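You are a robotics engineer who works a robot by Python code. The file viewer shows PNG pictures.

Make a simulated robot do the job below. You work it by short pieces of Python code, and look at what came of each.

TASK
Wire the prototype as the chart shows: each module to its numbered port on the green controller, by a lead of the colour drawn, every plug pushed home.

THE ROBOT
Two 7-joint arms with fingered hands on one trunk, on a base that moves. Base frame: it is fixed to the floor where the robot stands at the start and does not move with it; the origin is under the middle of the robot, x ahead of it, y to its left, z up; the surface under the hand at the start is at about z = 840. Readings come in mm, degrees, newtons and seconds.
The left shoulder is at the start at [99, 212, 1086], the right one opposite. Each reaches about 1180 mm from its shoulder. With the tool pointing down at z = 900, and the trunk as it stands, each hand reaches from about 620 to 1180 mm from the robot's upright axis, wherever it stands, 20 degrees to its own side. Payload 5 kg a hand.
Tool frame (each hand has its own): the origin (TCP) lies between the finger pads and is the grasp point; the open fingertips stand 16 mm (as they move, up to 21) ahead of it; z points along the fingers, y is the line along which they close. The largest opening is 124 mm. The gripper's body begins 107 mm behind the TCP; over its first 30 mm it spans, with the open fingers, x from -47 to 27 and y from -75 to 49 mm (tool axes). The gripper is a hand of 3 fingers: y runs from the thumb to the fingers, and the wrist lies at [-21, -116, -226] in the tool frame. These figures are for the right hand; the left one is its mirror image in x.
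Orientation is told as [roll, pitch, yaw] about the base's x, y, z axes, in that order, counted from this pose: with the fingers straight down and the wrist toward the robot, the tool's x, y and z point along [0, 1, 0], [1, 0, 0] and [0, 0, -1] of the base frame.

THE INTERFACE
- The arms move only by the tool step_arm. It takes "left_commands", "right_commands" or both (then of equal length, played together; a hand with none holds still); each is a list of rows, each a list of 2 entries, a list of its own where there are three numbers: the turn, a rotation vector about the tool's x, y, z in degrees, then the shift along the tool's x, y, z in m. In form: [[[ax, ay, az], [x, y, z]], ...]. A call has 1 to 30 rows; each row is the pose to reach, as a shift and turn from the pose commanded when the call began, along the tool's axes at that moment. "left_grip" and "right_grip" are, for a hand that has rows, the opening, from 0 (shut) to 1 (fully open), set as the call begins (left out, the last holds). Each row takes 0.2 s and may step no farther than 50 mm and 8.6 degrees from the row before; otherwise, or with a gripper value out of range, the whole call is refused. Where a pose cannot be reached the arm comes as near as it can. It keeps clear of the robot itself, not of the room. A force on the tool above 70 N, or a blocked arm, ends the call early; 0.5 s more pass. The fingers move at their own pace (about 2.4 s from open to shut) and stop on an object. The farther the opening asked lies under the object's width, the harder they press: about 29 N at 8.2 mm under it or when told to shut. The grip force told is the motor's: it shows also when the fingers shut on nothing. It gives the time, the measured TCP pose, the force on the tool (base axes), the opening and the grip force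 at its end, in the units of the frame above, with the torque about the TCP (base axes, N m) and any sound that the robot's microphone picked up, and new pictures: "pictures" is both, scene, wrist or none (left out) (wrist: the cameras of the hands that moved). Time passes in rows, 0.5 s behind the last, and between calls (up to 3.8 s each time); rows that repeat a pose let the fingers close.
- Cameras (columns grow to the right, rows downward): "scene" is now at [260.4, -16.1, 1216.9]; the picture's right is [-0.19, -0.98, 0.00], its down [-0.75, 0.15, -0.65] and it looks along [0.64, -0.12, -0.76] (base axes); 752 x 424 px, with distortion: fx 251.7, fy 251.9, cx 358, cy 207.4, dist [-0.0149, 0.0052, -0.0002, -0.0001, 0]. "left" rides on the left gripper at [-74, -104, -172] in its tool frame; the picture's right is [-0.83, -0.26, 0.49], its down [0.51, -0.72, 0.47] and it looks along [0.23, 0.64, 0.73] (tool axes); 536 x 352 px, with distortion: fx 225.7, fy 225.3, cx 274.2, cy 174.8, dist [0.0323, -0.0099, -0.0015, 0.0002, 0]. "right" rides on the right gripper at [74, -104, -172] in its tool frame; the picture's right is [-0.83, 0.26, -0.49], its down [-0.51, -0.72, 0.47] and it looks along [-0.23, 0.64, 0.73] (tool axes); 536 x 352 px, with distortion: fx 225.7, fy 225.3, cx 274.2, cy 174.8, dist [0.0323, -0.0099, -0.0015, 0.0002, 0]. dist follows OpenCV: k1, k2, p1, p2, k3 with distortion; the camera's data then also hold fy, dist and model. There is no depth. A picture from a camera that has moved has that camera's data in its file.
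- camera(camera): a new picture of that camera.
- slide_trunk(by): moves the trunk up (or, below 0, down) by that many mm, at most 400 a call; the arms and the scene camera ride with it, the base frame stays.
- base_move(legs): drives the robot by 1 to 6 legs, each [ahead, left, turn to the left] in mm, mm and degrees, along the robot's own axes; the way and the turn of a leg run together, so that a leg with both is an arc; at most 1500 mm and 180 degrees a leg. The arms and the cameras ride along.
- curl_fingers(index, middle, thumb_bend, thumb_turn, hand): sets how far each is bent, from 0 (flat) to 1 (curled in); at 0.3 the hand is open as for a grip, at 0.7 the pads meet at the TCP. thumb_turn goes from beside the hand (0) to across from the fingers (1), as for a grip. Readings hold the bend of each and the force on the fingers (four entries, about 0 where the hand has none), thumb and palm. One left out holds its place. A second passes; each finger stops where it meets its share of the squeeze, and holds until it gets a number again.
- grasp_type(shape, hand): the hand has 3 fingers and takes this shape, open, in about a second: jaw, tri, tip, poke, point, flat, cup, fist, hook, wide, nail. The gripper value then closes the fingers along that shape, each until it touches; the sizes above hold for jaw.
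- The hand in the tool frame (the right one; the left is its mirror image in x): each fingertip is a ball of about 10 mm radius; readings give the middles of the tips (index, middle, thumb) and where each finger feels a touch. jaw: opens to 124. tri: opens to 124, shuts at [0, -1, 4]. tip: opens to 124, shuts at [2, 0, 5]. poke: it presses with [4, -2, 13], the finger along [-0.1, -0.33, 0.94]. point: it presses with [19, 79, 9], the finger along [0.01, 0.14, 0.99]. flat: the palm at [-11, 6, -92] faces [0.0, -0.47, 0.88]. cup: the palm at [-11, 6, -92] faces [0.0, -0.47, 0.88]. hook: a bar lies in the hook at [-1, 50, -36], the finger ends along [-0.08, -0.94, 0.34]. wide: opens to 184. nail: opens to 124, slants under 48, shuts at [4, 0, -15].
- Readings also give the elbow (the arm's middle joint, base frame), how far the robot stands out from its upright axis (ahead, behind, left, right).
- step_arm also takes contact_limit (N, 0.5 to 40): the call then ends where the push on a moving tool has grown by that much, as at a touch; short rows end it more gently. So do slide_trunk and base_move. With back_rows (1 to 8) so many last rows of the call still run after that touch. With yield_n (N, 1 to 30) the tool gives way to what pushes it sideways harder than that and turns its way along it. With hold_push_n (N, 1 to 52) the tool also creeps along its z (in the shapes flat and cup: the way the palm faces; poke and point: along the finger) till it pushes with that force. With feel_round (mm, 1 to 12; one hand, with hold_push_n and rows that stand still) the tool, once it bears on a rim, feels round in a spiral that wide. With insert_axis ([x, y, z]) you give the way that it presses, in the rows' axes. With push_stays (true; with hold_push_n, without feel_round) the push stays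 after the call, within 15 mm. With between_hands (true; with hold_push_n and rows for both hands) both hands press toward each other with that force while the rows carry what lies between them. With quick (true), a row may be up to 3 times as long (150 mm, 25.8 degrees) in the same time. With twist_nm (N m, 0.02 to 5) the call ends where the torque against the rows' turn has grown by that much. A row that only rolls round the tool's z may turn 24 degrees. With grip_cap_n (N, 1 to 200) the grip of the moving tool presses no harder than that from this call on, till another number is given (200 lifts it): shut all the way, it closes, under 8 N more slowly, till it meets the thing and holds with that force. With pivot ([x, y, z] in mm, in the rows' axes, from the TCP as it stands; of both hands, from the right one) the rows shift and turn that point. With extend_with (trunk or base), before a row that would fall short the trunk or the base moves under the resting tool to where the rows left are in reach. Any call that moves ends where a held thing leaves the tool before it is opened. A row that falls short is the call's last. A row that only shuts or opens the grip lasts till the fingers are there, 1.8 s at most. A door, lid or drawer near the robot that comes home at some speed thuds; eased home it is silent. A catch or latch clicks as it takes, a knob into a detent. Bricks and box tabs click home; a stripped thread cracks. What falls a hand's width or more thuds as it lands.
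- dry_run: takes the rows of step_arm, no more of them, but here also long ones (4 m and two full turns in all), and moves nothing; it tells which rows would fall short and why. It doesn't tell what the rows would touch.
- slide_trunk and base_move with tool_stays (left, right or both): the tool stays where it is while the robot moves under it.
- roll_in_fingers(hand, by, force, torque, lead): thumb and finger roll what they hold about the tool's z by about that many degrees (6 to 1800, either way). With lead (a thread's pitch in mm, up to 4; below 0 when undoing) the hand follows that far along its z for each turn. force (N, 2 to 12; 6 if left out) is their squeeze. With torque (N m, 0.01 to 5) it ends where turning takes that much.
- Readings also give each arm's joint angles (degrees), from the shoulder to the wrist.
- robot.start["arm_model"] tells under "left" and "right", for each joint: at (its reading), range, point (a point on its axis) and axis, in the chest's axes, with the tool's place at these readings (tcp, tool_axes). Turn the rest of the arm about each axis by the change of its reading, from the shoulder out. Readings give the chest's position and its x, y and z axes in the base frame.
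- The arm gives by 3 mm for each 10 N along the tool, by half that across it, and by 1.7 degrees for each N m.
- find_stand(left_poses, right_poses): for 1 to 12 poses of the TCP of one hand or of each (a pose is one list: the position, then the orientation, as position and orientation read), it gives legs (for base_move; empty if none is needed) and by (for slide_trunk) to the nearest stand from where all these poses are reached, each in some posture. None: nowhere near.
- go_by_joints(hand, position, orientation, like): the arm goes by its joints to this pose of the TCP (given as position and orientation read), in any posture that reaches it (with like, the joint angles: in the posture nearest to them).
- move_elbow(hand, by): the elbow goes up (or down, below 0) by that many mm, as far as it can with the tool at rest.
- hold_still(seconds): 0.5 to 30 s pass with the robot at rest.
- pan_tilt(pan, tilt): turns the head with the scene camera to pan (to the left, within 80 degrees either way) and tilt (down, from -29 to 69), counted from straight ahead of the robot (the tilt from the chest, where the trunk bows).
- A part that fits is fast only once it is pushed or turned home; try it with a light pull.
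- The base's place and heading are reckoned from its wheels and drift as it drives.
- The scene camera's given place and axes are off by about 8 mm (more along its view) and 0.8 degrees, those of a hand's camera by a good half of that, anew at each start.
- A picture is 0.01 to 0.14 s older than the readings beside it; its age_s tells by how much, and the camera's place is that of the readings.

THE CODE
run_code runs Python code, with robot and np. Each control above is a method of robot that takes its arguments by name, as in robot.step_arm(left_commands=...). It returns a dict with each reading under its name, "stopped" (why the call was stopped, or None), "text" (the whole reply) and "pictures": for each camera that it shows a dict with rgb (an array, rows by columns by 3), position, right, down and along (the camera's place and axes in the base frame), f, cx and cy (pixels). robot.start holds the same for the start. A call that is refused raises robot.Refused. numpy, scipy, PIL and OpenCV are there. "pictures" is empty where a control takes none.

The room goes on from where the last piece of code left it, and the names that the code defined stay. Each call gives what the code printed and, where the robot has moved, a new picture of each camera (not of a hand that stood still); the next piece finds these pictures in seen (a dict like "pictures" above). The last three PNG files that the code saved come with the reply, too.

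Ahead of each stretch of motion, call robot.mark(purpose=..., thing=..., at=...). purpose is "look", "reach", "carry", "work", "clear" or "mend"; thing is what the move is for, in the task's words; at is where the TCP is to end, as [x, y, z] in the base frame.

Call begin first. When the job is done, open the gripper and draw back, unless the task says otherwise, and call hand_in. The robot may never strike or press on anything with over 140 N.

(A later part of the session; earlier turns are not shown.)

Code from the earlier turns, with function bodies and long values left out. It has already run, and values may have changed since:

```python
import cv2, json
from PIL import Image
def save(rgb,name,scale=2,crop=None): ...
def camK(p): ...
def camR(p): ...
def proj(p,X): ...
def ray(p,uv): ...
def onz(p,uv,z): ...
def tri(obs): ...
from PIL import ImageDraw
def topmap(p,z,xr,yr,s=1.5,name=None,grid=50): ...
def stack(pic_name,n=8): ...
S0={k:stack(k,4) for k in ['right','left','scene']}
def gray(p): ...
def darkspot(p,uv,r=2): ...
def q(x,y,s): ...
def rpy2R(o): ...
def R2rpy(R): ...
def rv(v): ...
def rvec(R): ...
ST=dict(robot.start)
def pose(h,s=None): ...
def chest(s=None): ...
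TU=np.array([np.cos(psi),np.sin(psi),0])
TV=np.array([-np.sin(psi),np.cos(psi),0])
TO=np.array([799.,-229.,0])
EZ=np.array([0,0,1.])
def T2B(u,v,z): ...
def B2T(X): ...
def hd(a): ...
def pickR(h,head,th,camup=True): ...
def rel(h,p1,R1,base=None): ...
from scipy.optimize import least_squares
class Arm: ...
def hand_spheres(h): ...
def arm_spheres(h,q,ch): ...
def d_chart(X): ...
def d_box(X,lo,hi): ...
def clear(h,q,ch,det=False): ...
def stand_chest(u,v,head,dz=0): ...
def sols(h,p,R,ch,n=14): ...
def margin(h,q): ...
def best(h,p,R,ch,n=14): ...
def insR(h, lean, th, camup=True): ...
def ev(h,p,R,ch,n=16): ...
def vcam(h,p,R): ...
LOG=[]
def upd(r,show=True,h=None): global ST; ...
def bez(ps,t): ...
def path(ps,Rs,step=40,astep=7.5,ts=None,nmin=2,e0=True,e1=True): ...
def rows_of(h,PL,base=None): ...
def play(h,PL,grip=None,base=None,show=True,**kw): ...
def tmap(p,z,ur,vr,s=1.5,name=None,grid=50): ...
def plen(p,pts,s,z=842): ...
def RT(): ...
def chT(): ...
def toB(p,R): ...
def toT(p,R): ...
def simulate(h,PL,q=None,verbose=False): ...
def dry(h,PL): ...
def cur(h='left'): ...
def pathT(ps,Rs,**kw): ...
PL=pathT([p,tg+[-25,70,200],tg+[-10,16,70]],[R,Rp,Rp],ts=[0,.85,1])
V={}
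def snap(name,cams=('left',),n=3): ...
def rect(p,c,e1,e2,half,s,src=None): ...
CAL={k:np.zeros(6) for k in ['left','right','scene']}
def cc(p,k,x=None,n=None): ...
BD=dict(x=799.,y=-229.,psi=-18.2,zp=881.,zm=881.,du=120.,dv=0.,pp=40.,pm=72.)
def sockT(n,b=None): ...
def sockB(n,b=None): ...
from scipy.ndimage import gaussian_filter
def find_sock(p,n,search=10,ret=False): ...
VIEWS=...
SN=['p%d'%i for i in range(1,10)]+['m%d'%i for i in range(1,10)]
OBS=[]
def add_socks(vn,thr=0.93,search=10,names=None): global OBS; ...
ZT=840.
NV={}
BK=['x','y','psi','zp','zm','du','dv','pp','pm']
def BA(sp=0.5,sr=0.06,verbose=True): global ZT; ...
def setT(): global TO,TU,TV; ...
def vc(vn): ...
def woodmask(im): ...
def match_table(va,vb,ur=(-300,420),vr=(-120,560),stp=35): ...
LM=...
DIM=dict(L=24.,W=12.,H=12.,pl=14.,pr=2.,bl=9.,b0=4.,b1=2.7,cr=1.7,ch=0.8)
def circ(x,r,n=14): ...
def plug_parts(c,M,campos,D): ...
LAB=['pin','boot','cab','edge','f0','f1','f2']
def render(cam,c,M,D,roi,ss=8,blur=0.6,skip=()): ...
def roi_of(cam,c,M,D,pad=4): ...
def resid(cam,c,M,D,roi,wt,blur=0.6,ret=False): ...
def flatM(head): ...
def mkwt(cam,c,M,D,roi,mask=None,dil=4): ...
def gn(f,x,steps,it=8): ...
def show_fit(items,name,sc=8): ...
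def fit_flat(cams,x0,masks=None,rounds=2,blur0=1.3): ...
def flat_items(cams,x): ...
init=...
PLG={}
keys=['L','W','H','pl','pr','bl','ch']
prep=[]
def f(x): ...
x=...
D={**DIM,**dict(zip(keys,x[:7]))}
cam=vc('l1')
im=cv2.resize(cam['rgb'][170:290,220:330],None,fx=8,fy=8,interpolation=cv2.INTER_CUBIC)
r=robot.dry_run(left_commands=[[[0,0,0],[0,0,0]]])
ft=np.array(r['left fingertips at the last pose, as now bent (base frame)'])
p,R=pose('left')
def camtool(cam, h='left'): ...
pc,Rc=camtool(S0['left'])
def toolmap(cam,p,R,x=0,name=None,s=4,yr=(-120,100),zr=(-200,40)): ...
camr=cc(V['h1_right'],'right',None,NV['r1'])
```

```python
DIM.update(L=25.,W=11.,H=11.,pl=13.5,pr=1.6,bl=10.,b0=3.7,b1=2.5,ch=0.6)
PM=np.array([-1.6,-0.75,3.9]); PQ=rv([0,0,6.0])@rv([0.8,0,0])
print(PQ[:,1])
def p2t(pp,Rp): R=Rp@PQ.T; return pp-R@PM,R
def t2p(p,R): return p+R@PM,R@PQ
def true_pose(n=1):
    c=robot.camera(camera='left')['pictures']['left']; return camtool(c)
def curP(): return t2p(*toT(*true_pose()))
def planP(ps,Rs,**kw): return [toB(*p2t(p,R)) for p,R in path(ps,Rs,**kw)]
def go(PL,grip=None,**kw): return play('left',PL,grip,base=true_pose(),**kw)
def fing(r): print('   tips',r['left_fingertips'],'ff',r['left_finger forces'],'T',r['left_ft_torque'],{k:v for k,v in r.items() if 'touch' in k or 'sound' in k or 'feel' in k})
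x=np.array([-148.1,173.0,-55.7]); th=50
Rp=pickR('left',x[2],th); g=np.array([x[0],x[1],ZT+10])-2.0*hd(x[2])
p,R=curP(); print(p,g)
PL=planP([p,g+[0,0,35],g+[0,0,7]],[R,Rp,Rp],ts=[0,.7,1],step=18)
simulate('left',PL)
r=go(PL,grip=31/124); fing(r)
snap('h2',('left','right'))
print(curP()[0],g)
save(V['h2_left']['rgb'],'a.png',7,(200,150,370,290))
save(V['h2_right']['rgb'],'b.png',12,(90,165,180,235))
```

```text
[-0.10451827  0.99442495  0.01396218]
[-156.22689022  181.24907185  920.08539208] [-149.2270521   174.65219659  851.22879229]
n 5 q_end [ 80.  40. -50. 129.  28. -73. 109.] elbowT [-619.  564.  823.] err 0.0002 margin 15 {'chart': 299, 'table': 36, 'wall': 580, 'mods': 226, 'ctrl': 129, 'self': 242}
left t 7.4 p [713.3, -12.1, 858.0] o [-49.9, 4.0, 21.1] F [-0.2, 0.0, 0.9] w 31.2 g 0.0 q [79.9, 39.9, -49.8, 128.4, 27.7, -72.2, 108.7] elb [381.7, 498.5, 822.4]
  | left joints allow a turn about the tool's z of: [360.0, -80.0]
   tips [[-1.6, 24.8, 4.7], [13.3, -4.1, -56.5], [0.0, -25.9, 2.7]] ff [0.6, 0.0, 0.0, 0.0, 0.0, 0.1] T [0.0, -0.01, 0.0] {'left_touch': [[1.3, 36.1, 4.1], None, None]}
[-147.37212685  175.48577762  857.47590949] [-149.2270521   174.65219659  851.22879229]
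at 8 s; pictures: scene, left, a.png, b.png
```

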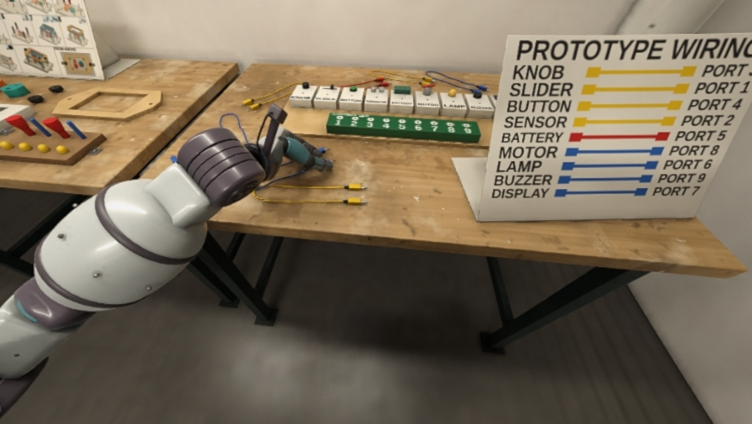

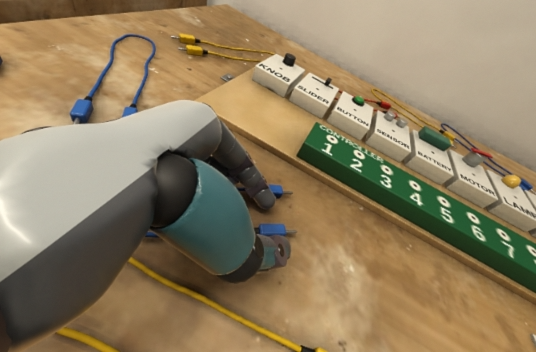

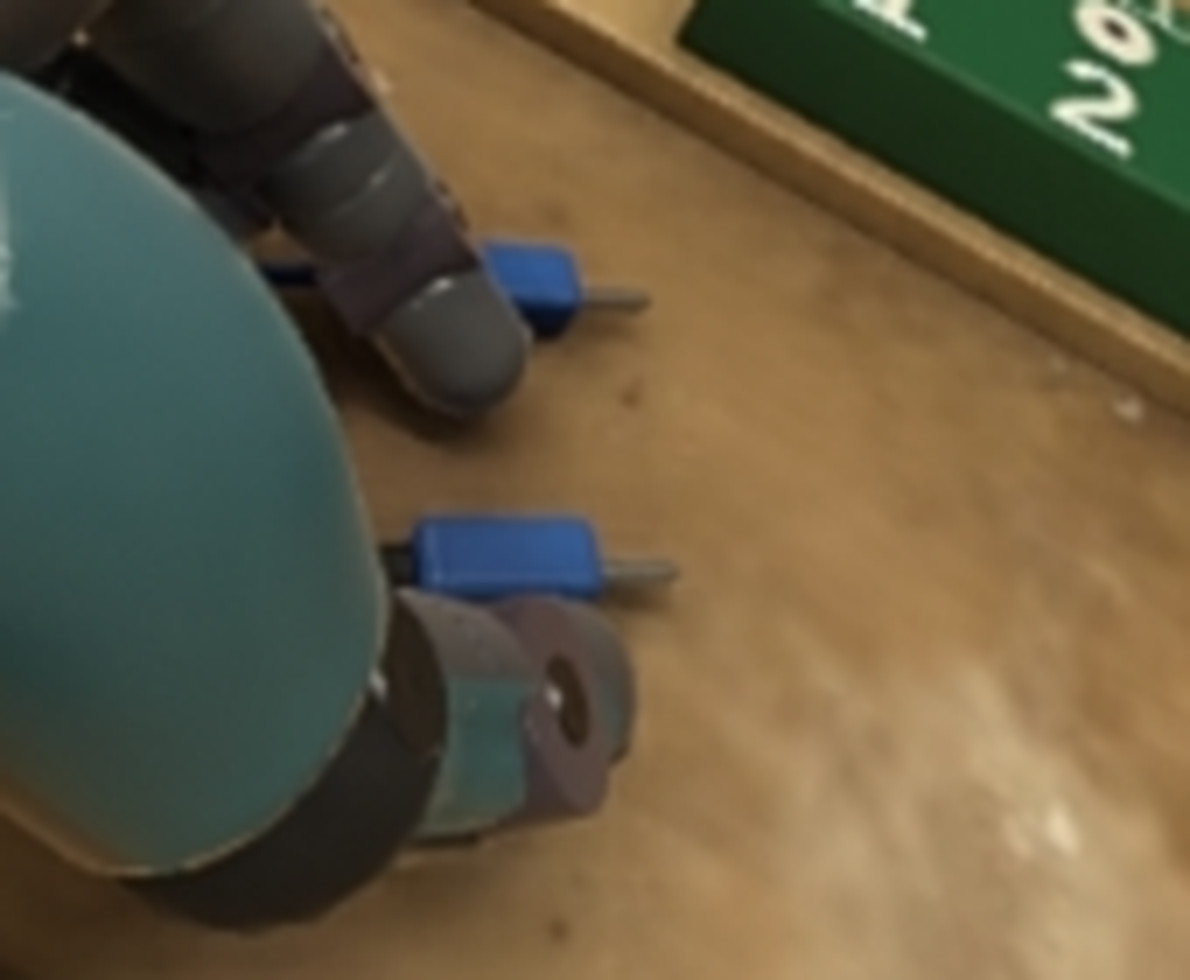

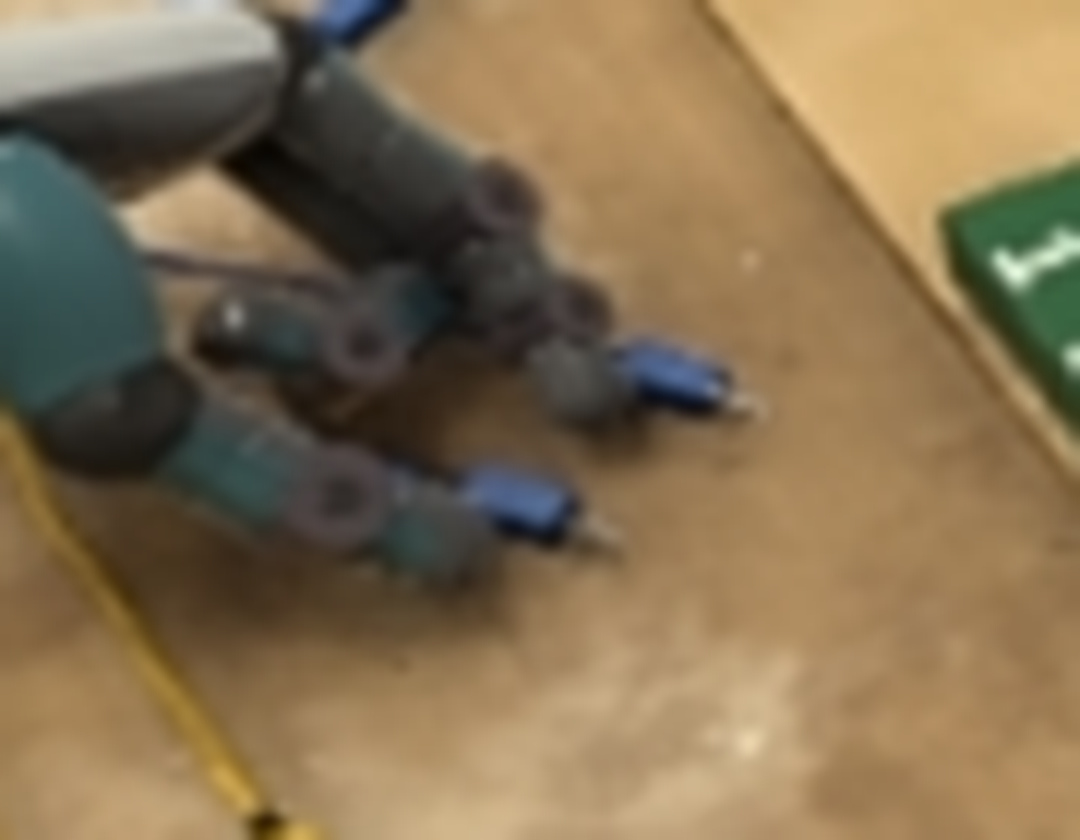

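```python
VIEWS['l2']=('left',V['h2_left']); print(add_socks('l2',0.9,6))
BA()
cam=vc('l2')
def polymask(polys,shape=(352,536)):
    m=np.ones(shape,np.float32)
    for P in polys: cv2.fillPoly(m,[np.round(np.array(P)*8).astype(np.int32)],0,cv2.LINE_8,3)
    return m
def z2(x,y,crop,s): return q(x,y,s)+np.array(crop[:2])
mk=polymask([[z2(*a,(200,150),7) for a in [(300,400),(385,500),(395,580),(470,592),(560,588),(610,605),(645,660),(645,800),(300,900)]]])
x,e=fit_flat([cam],[-148,173,-55.7],[mk]); print(x,e)
show_fit(flat_items([cam],x),'a.png')
p,R=curP(); print(p,R2rpy(RT()@R))
# fingertip overlay using camera-derived pose
def tips_overlay(cam,raw,name,crop=(230,180,330,280),s=8,extra=()):
    p,R=camtool(raw); im=cv2.resize(np.ascontiguousarray(cam['rgb'][crop[1]:crop[3],crop[0]:crop[2]]),None,fx=s,fy=s,interpolation=cv2.INTER_CUBIC)
    for t in [ST['left_fingertips'][0],ST['left_fingertips'][2]]:
        X=p+R@np.array(t); uv=(proj(cam,X)[0]-crop[:2]+.5)*s; cv2.circle(im,tuple(uv.astype(int)),int(10*s*cam['f']/np.linalg.norm(X-cam['position'])),(0,255,0),1,cv2.LINE_AA)
    for X in extra:
        uv=(proj(cam,X)[0]-crop[:2]+.5)*s; cv2.drawMarker(im,tuple(uv.astype(int)),(255,0,0),cv2.MARKER_CROSS,14,1)
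    Image.fromarray(im).save(name)
tips_overlay(cc(V['h2_left'],'left'),V['h2_left'],'b.png')
```

```text
['p1', 'p3', 'p4', 'p5', 'p6', 'p7', 'm1', 'm2', 'm3', 'm4', 'm5', 'm6', 'm7']
left [ 1.22 -1.26  5.58 -0.32 -0.02  0.18] +- [1.06 1.2  1.7  0.06 0.07 0.07]
right [-1.03 -4.6   0.36 -0.29  0.07 -0.18] +- [1.   1.27 1.76 0.08 0.08 0.08]
scene [ -7.54   1.06 -10.43  -0.16   0.07   0.03] +- [1.34 1.6  1.95 0.08 0.09 0.09]
{'x': (np.float64(802.55), np.float64(1.81)), 'y': (np.float64(-227.58), np.float64(0.8)), 'psi': (np.float64(-17.49), np.float64(0.09)), 'zp': (np.float64(878.97), np.float64(1.1)), 'zm': (np.float64(879.23), np.float64(1.12)), 'du': (np.float64(120.02), np.float64(0.32)), 'dv': (np.float64(0.27), np.float64(0.14)), 'pp': (np.float64(39.97), np.float64(0.09)), 'pm': (np.float64(71.95), np.float64(0.16))} ZT 841.06 1.17
{'r0': np.float64(0.04), 'l0': np.float64(0.04), 's0': np.float64(0.08), 'r1': np.float64(0.06), 'l1': np.float64(0.03), 'l2': np.float64(0.04), 'l0r0': np.float64(0.15), 'l0l1': np.float64(0.12), 'r0l1': np.float64(0.14), 'r0r1': np.float64(0.14), 'r0s0': np.float64(0.11), 'l0s0': np.float64(0.11)}
{'r0': [0.38, -0.24, 0.5, 0.07, 0.02, -0.04], 'l0': [0.12, 0.03, 0.16, -0.04, 0.05, -0.05], 's0': [-0.06, 0.01, -0.04, -0.0, 0.0, 0.0], 'r1': [-0.42, 0.14, -0.49, -0.08, -0.02, 0.03], 'l1': [-0.22, -0.4, -0.02, 0.04, -0.04, 0.01], 'l2': [0.13, 0.32, -0.07, -0.01, -0.02, 0.04]}
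[-149.56396879  172.39930335  -59.57927716] 8.891124470143637
[-147.21491593  175.12043502  857.47590949] [-5.01500640e+01  4.97446827e-03  1.67987897e+01]
at 8 s; pictures: a.png, b.png
```

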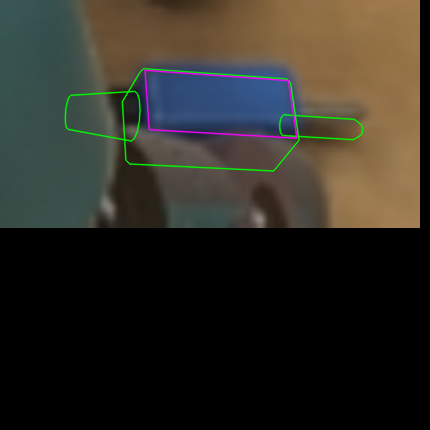

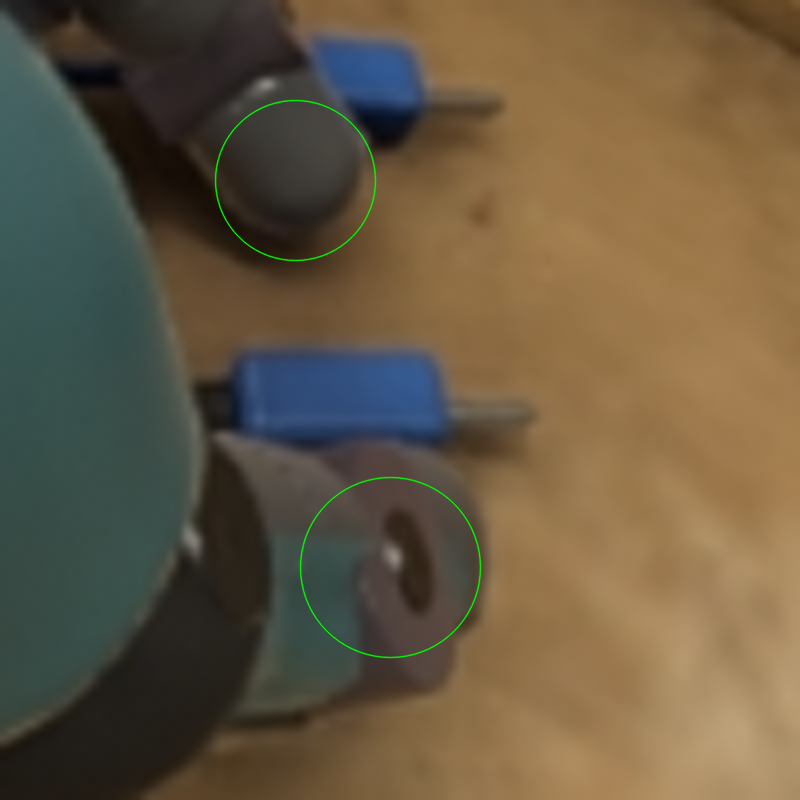

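```python
cam=cc(V['h2_left'],'left',None,NV['l2']); cr=(230,180)
for nm,pt,z in [('tip',(537,413),5.5),('pinbase',(447,412),5.5),('top far back',(236,348),11),('top far front',(436,349),11),('top near back',(243,432),11),('top near front',(446,428),11),('boot',(205,402),5.5),('tip2',(502,104),5.5),('base2',(425,102),5.5)]:
    print(nm,B2T(onz(cam,z2(*pt,cr,8),ZT+z))[0].round(1))
show_fit(flat_items([cam],[-148.1,173,-55.7]),'a.png')
r=robot.dry_run(left_commands=[[[0,0,0],[0,0,0]]]); ft=np.array(r['left fingertips at the last pose, as now bent (base frame)']); p,R=pose('left'); print((ft-p)@R)
```

```text
tip [-132.7  150.   846.6]
pinbase [-139.4  160.2  846.6]
top far back [-150.6  186.2  852.1]
top far front [-136.2  165.3  852.1]
top near back [-159.6  180.8  852.1]
top near front [-145.2  160.3  852.1]
boot [-155.4  186.1  846.6]
tip2 [-89.7 171.1 846.6]
base2 [-96.9 180.7 846.6]
[[ -1.21969562  26.02903656   4.84784471]
 [ 13.09634134  -3.50258126 -57.19193796]
 [  0.22191028 -25.59927176   2.51555984]]
at 8 s; pictures: scene, a.png
```

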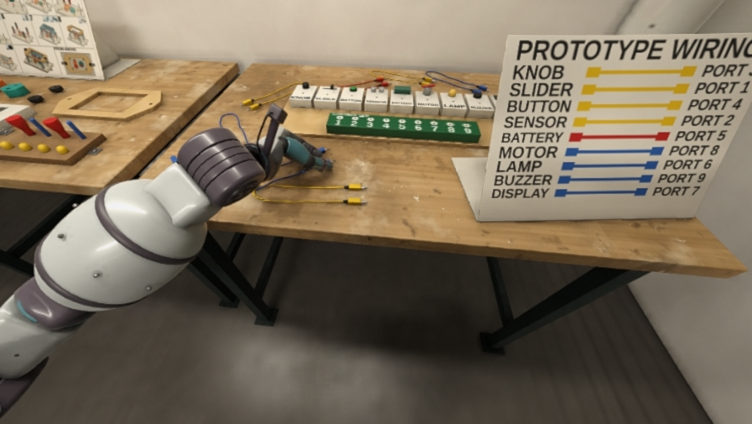

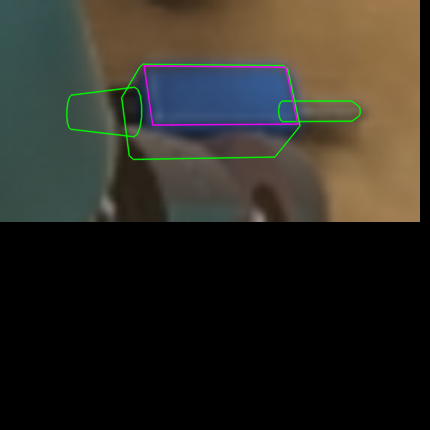

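```python
DIM.update(pl=15.,L=25.4)
p,R=curP(); Rp=pickR('left',-55.7,50)
g=np.array([-148.1,173.0,ZT+10])-2.0*hd(-55.7)
pts=[np.r_[g[:2],z] for z in [p[2]-1,p[2]-2.5,p[2]-4,p[2]-5.5,p[2]-7,p[2]-8.5,p[2]-10,p[2]-11.5]]
r=go([toB(*p2t(x,Rp)) for x in pts],grip=22/124,contact_limit=2.5); fing(r)
snap('h3',('left',)); print(curP()[0],g)
save(V['h3_left']['rgb'],'a.png',8,(230,170,340,280))
```

```text
left t 9.0 p [712.3, -11.1, 854.9] o [-49.9, 4.1, 21.2] F [-1.1, 0.3, 0.9] w 22.4 g 0.1 q [79.4, 40.0, -49.7, 128.7, 27.4, -72.0, 108.8] elb [379.3, 497.8, 820.6]
STOPPED: stopped in row 5 (left hand): the force on the tool changed by as much as was asked; the commanded pose now lies on the row's line, as far along as the tool got
  | left joints allow a turn about the tool's z of: [360.0, -80.0] | stopped in row 5 (left hand): the force on the tool changed by as much as was asked; the commanded pose now lies on the row's line, as far along as the tool got
   tips [[-2.8, 21.1, 5.1], [13.3, -4.1, -56.5], [-0.4, -22.1, 4.2]] ff [0.4, 0.0, 0.0, 0.0, 0.0, 0.0] T [-0.02, 0.02, 0.02] {'left_touch': [[5.4, 22.2, 14.7], None, None]}
[-150.80363493  174.85142185  854.89540335] [-149.2270521   174.65219659  851.0646201 ]
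at 9 s; pictures: scene, left, a.png
```

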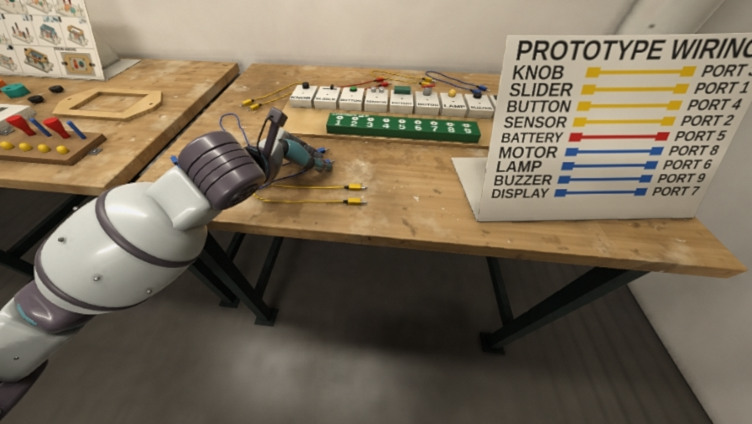

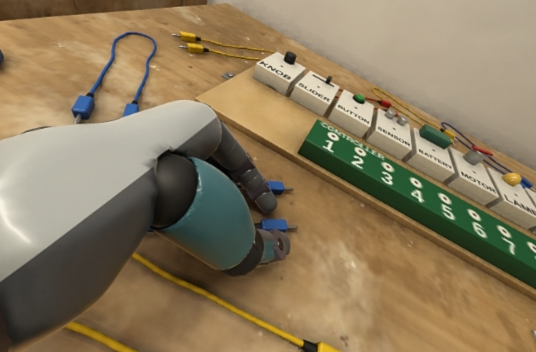

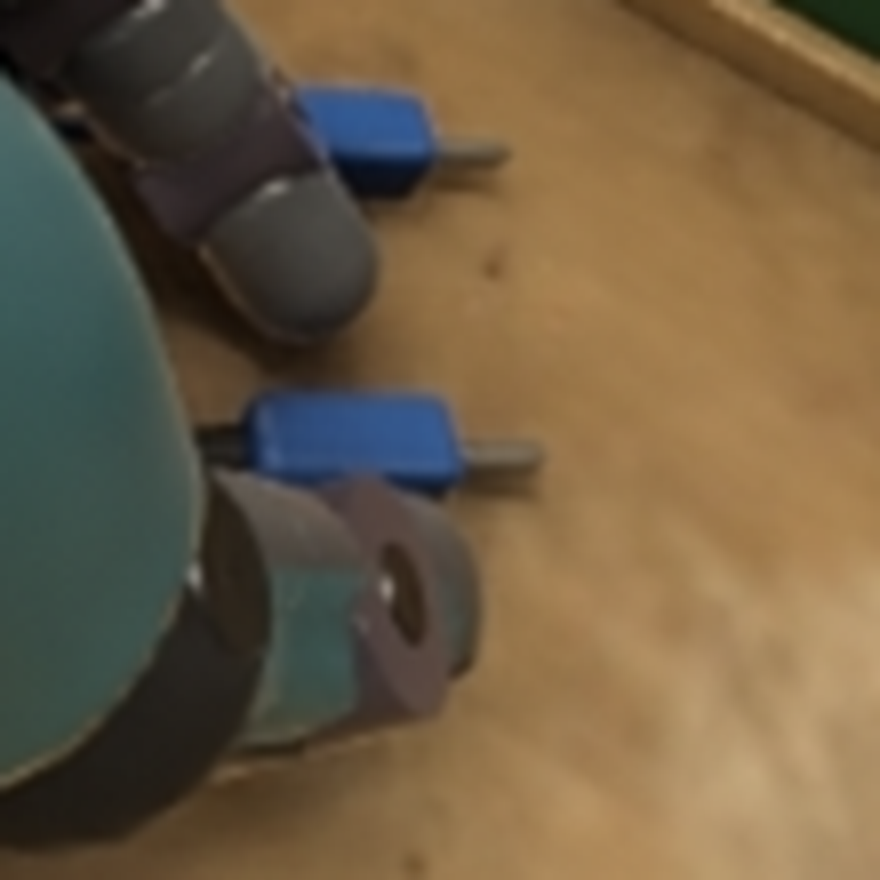

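```python
def down_axis(): return (pose('left')[1].T@(-EZ)).tolist()
Z0=[[0,0,0],[0,0,0]]
r=upd(robot.step_arm(left_commands=[Z0]*3,left_grip=0.0,hold_push_n=3,insert_axis=down_axis()),True,'left'); fing(r)
snap('h4',('left','right')); print(curP()[0],g)
save(V['h4_left']['rgb'],'a.png',8,(230,170,340,280))
save(V['h4_right']['rgb'],'b.png',12,(90,165,180,235))
```

```text
left t 10.8 p [711.6, -11.7, 856.4] o [-49.6, 3.9, 21.1] F [-1.8, -1.9, 4.1] w 4.7 g 28.8 q [79.5, 39.9, -49.8, 128.7, 27.3, -72.2, 108.6] elb [376.7, 496.3, 821.9]
  | left joints allow a turn about the tool's z of: [360.0, -80.0]
   tips [[-4.7, 11.0, 4.6], [13.2, -4.2, -68.3], [0.8, -12.9, 3.3]] ff [26.4, 0.1, 0.0, 0.0, 27.9, 0.1] T [-0.05, 0.04, 0.02] {'left_touch': [[-1.4, 4.3, 4.9], None, [0.9, -6.1, 4.6]]}
[-150.19437872  174.02163037  854.652695  ] [-149.2270521   174.65219659  851.0646201 ]
at 11 s; pictures: scene, left, a.png, b.png
```

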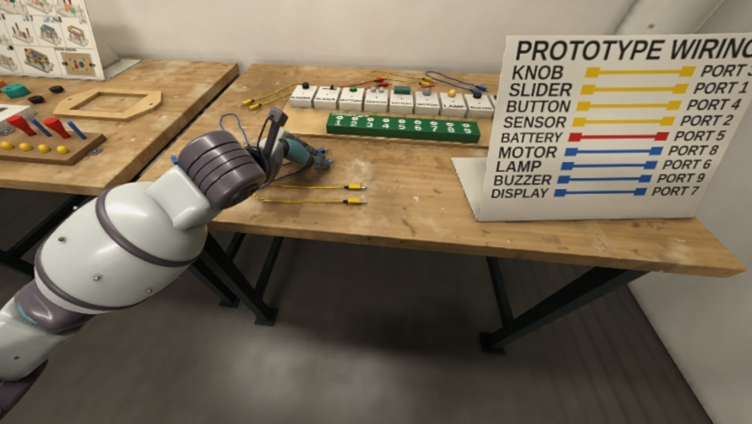

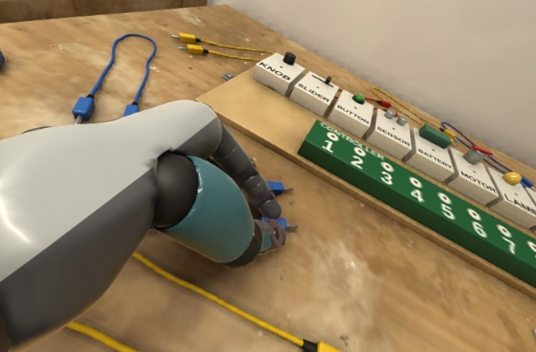

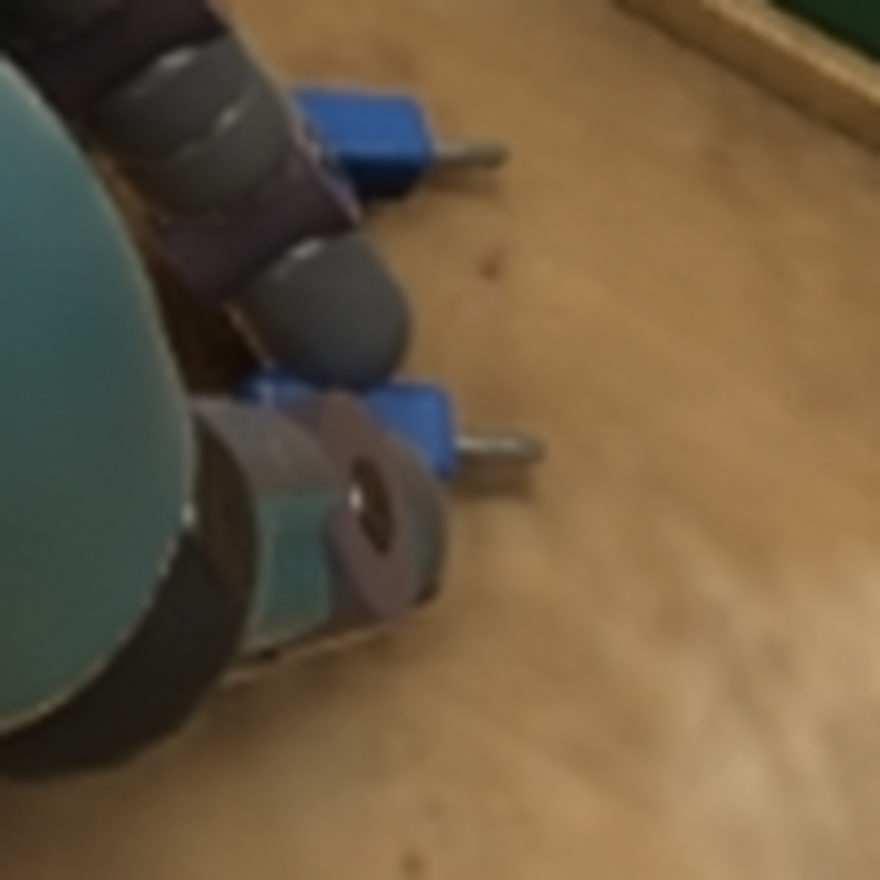

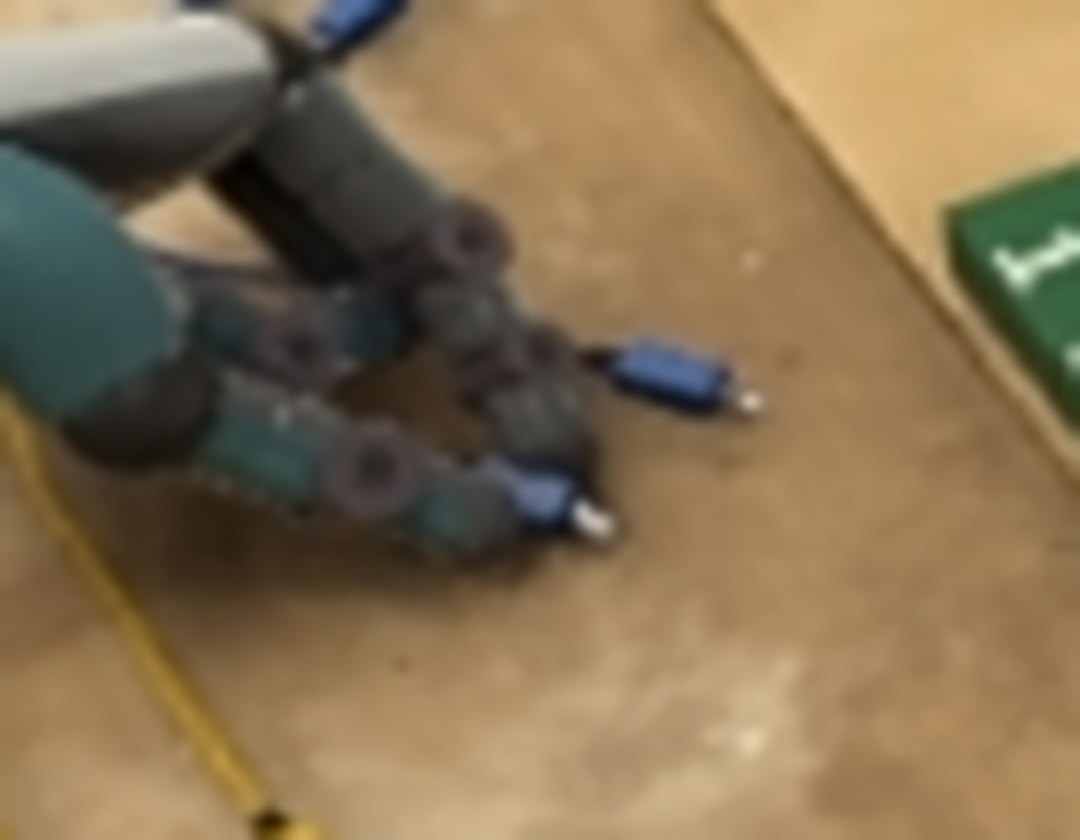

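```python
robot.mark(purpose='carry',thing='blue lead, first plug to port 9',at=T2B(0,-160,896).round().tolist())
p,R=curP()
r=go([toB(*p2t(p+[0,0,dz],R)) for dz in [4,12,25,42,55]]); fing(r)
snap('h5',('left','right')); print(curP()[0])
save(V['h5_left']['rgb'],'a.png',8,(230,170,340,280))
save(V['h5_right']['rgb'],'b.png',12,(90,155,180,235))
```

```text
left t 12.2 p [711.3, -10.5, 909.8] o [-49.6, 3.9, 21.2] F [0.1, 0.6, -0.3] w 3.6 g 29.0 q [84.4, 38.9, -47.7, 129.8, 32.3, -77.5, 108.4] elb [402.2, 491.0, 844.0]
  | left joints allow a turn about the tool's z of: [360.0, -80.0]
   tips [[-3.3, 7.9, 3.9], [13.3, -2.9, -70.5], [0.8, -3.1, 0.4]] ff [26.0, 0.0, 0.0, 0.1, 20.6, 0.0] T [0.0, -0.04, -0.02] {'left_touch': [[3.2, 9.2, 11.5], None, [4.0, -0.7, 7.3]]}
[-150.07474673  174.65202678  908.36626907]
at 12 s; pictures: scene, left, a.png, b.png
```

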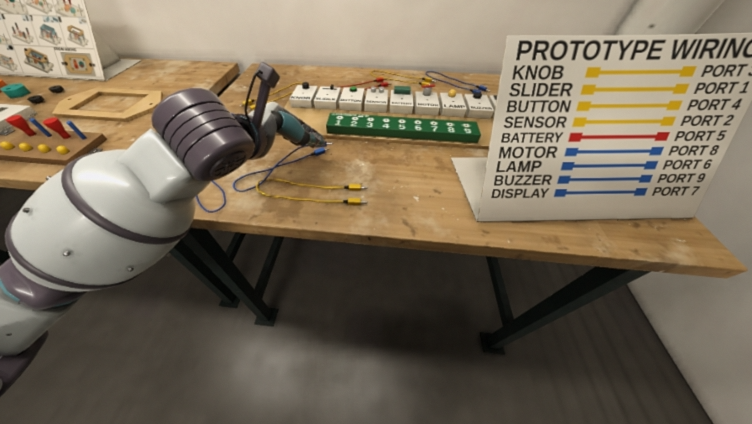

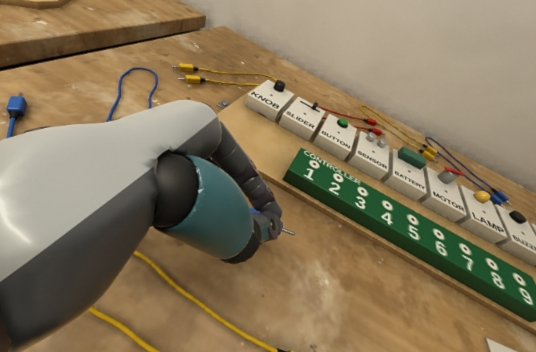

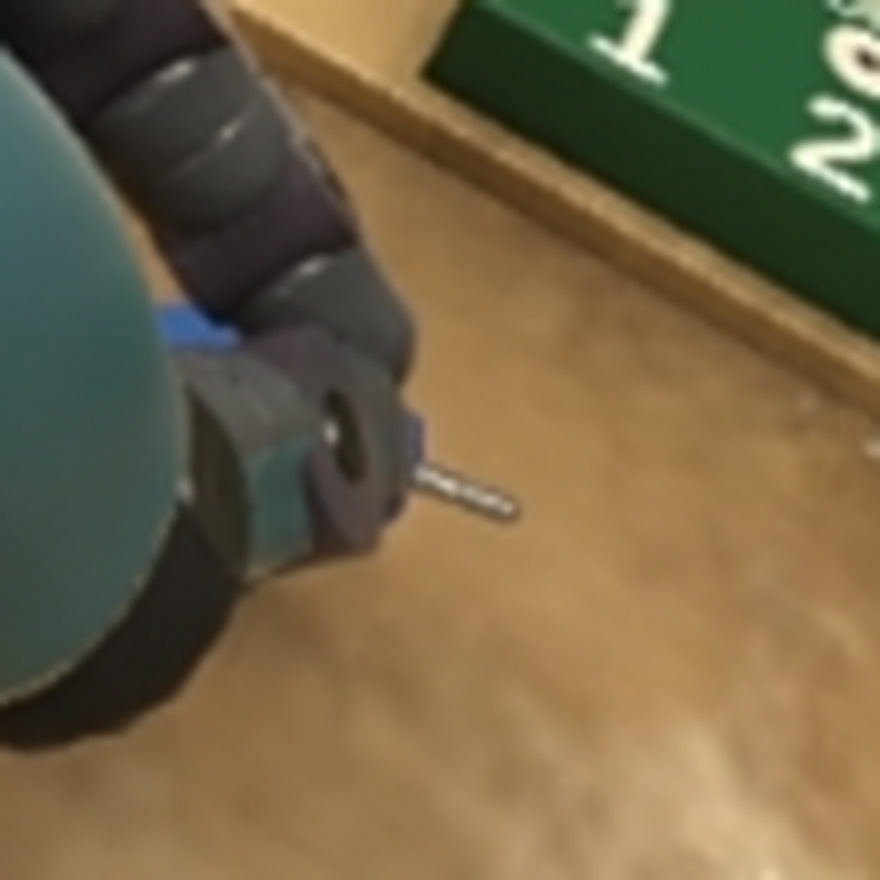

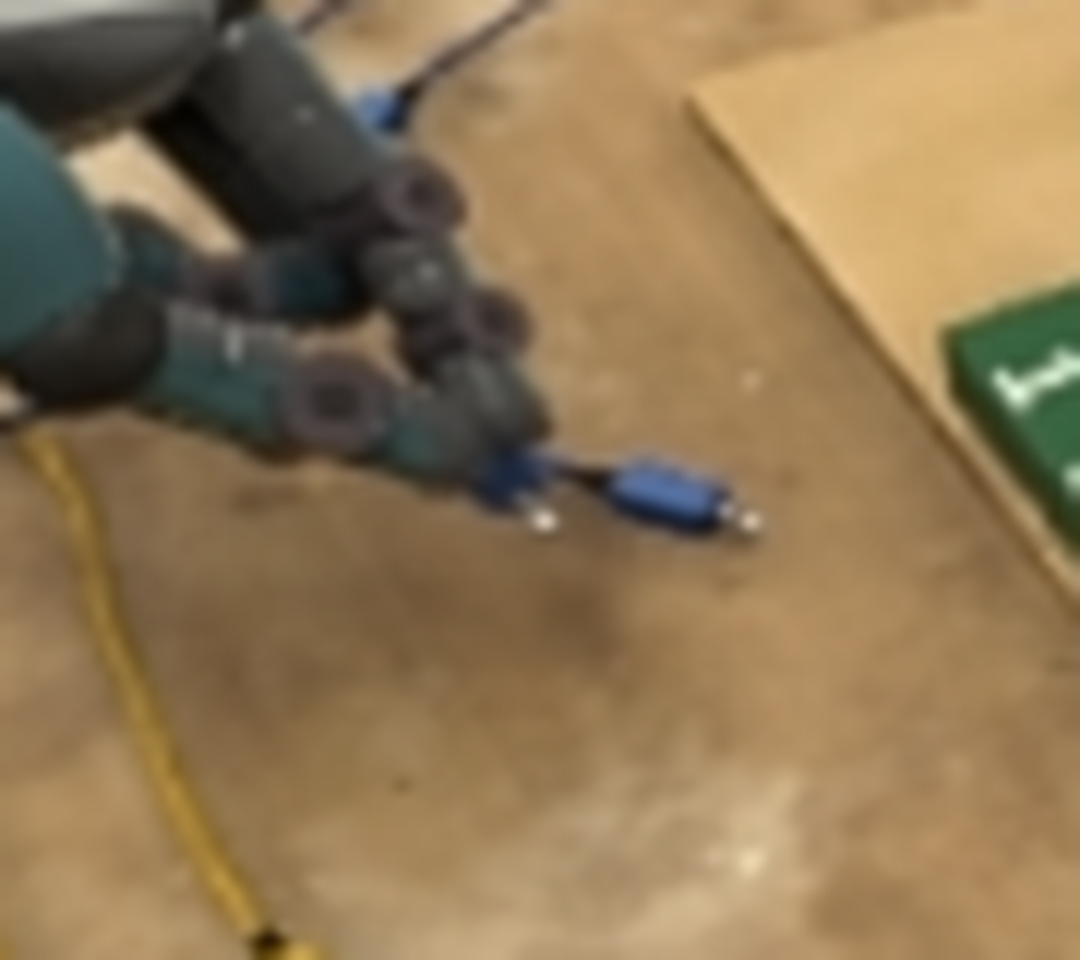

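```python
robot.mark(purpose='mend',thing='blue lead, first plug (slipped in the pinch)',at=T2B(-150,174,858).round().tolist())
p,R=curP()
r=go([toB(*p2t(np.r_[p[:2],z],R)) for z in [897,882,872,868]]); fing(r)
p,R=curP()
r=go([toB(*p2t(np.r_[p[:2],z],R)) for z in np.arange(p[2]-2,852,-2)],contact_limit=1.8); fing(r)
snap('h6',('left','right')); print(curP()[0])
save(V['h6_left']['rgb'],'a.png',8,(230,170,340,280))
```

```text
left t 13.4 p [711.1, -10.2, 868.0] o [-49.6, 3.9, 21.2] F [0.8, 0.1, 0.6] w 3.6 g 29.5 q [80.8, 39.9, -49.4, 129.1, 28.6, -73.5, 108.6] elb [384.8, 496.6, 829.0]
  | left joints allow a turn about the tool's z of: [360.0, -80.0]
   tips [[-3.3, 7.9, 3.9], [13.3, -2.9, -70.5], [0.8, -3.1, 0.4]] ff [26.2, 0.1, 0.0, 0.0, 20.6, 0.1] T [0.0, -0.03, 0.02] {'left_touch': [[3.1, 9.1, 11.9], None, [4.2, -0.1, 6.9]]}
left t 15.1 p [711.0, -11.3, 862.0] o [-49.6, 3.9, 21.2] F [0.3, -0.3, 1.6] w 3.6 g 28.3 q [80.1, 39.7, -49.5, 128.9, 27.9, -73.1, 108.5] elb [382.1, 497.5, 824.2]
STOPPED: stopped in row 6 (left hand): the force on the tool changed by as much as was asked; the commanded pose now lies on the row's line, as far along as the tool got
  | left joints allow a turn about the tool's z of: [360.0, -80.0] | stopped in row 6 (left hand): the force on the tool changed by as much as was asked; the commanded pose now lies on the row's line, as far along as the tool got
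   tips [[-3.3, 7.9, 3.9], [13.3, -2.9, -70.5], [0.8, -3.1, 0.4]] ff [26.2, 0.1, 0.0, 0.0, 20.9, 0.0] T [0.02, -0.03, 0.0] {'left_touch': [[3.6, 9.1, 12.2], None, [4.2, 1.1, 7.0]]}
[-150.70760219  173.5889629   860.89479665]
at 15 s; pictures: scene, left, a.png
```

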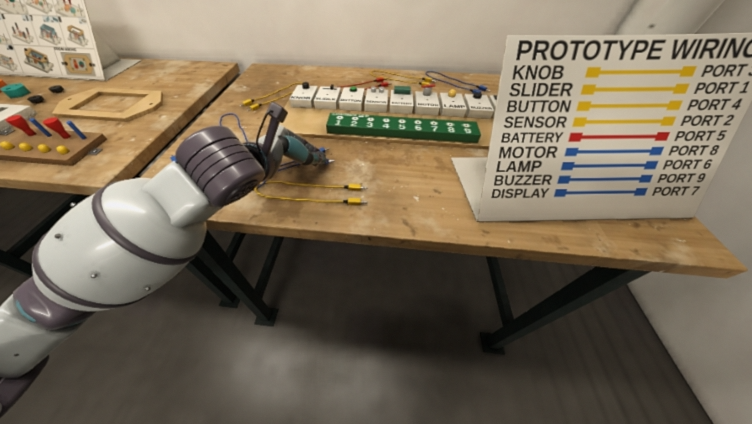

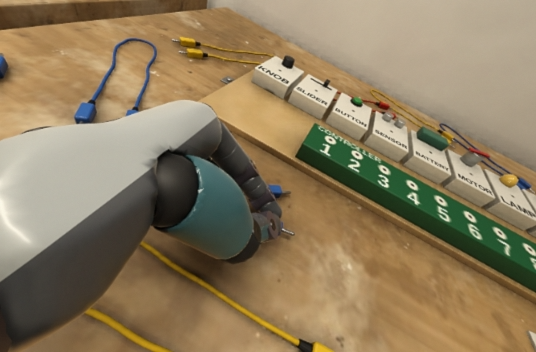

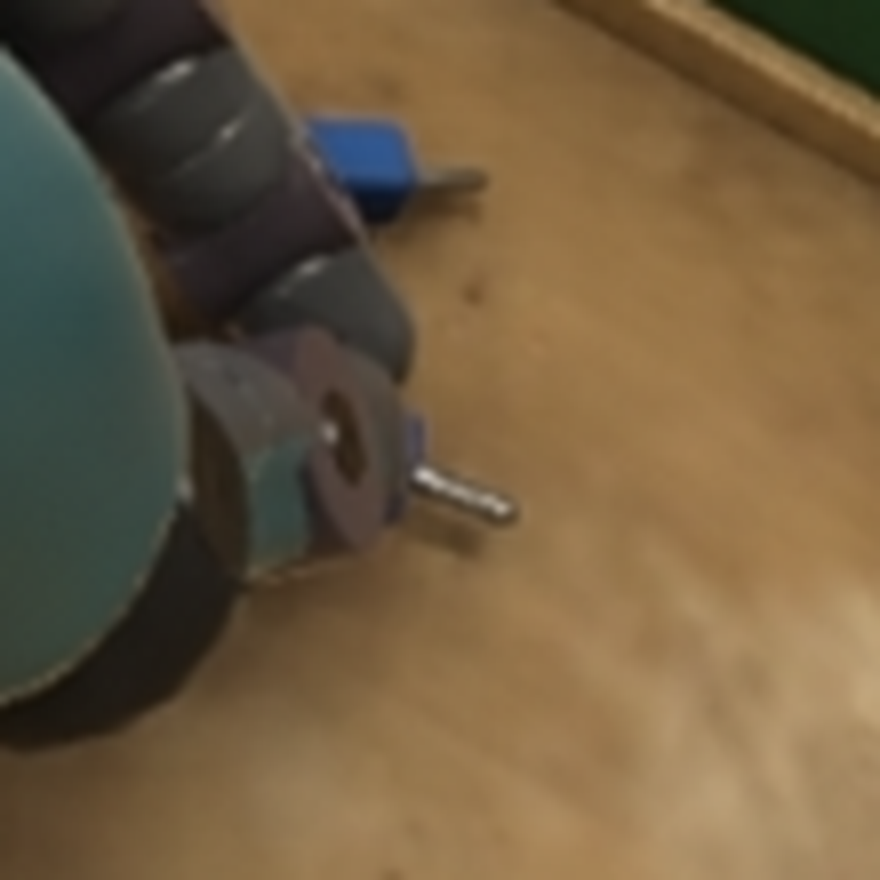

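```python
p,R=curP(); a=hd(-60)
r=go([toB(*p2t(p+d,R)) for d in [0*a,0*a,0*a,EZ*6,EZ*18-a*4,EZ*28-a*14,EZ*32-a*22]],grip=26/124); fing(r)
r=upd(robot.grasp_type(shape='nail',hand='left'),True,'left'); fing(r); print(r['left_bend'])
snap('h7',('left','right','scene')); print(curP()[0])
save(V['h7_left']['rgb'],'a.png',6,(200,140,380,320))
```

```text
left t 17.5 p [706.3, 9.9, 894.9] o [-49.5, 3.9, 21.2] F [0.0, 0.2, -0.4] w 27.5 g 0.1 q [81.5, 42.0, -46.5, 130.9, 32.4, -74.8, 107.6] elb [383.9, 510.2, 837.3]
  | left joints allow a turn about the tool's z of: [360.0, -80.0]
   tips [[-2.0, 23.1, 5.9], [12.6, -4.9, -56.9], [-0.2, -24.3, 2.9]] ff [0.0, 0.0, 0.1, 0.0, 0.0, 0.0] T [0.03, 0.01, 0.0] {}
left t 18.4 p [706.9, 10.6, 893.9] o [-49.6, 3.9, 21.2] F [-0.8, 0.0, 0.1] w 112.9 g 0.0 q [81.5, 42.1, -46.4, 130.9, 32.5, -74.7, 107.5] elb [380.0, 512.9, 843.1]
   tips [[0.1, 71.2, 3.4], [12.6, -4.9, -56.9], [0.3, -70.7, 2.7]] ff [0.1, 0.1, 0.0, 0.1, 0.1, 0.0] T [-0.02, 0.0, -0.02] {}
[0.31, 0.93, 0.3, 0.97]
[-162.4793657   192.92151824  892.70758253]
at 19 s; pictures: scene, left, a.png
```

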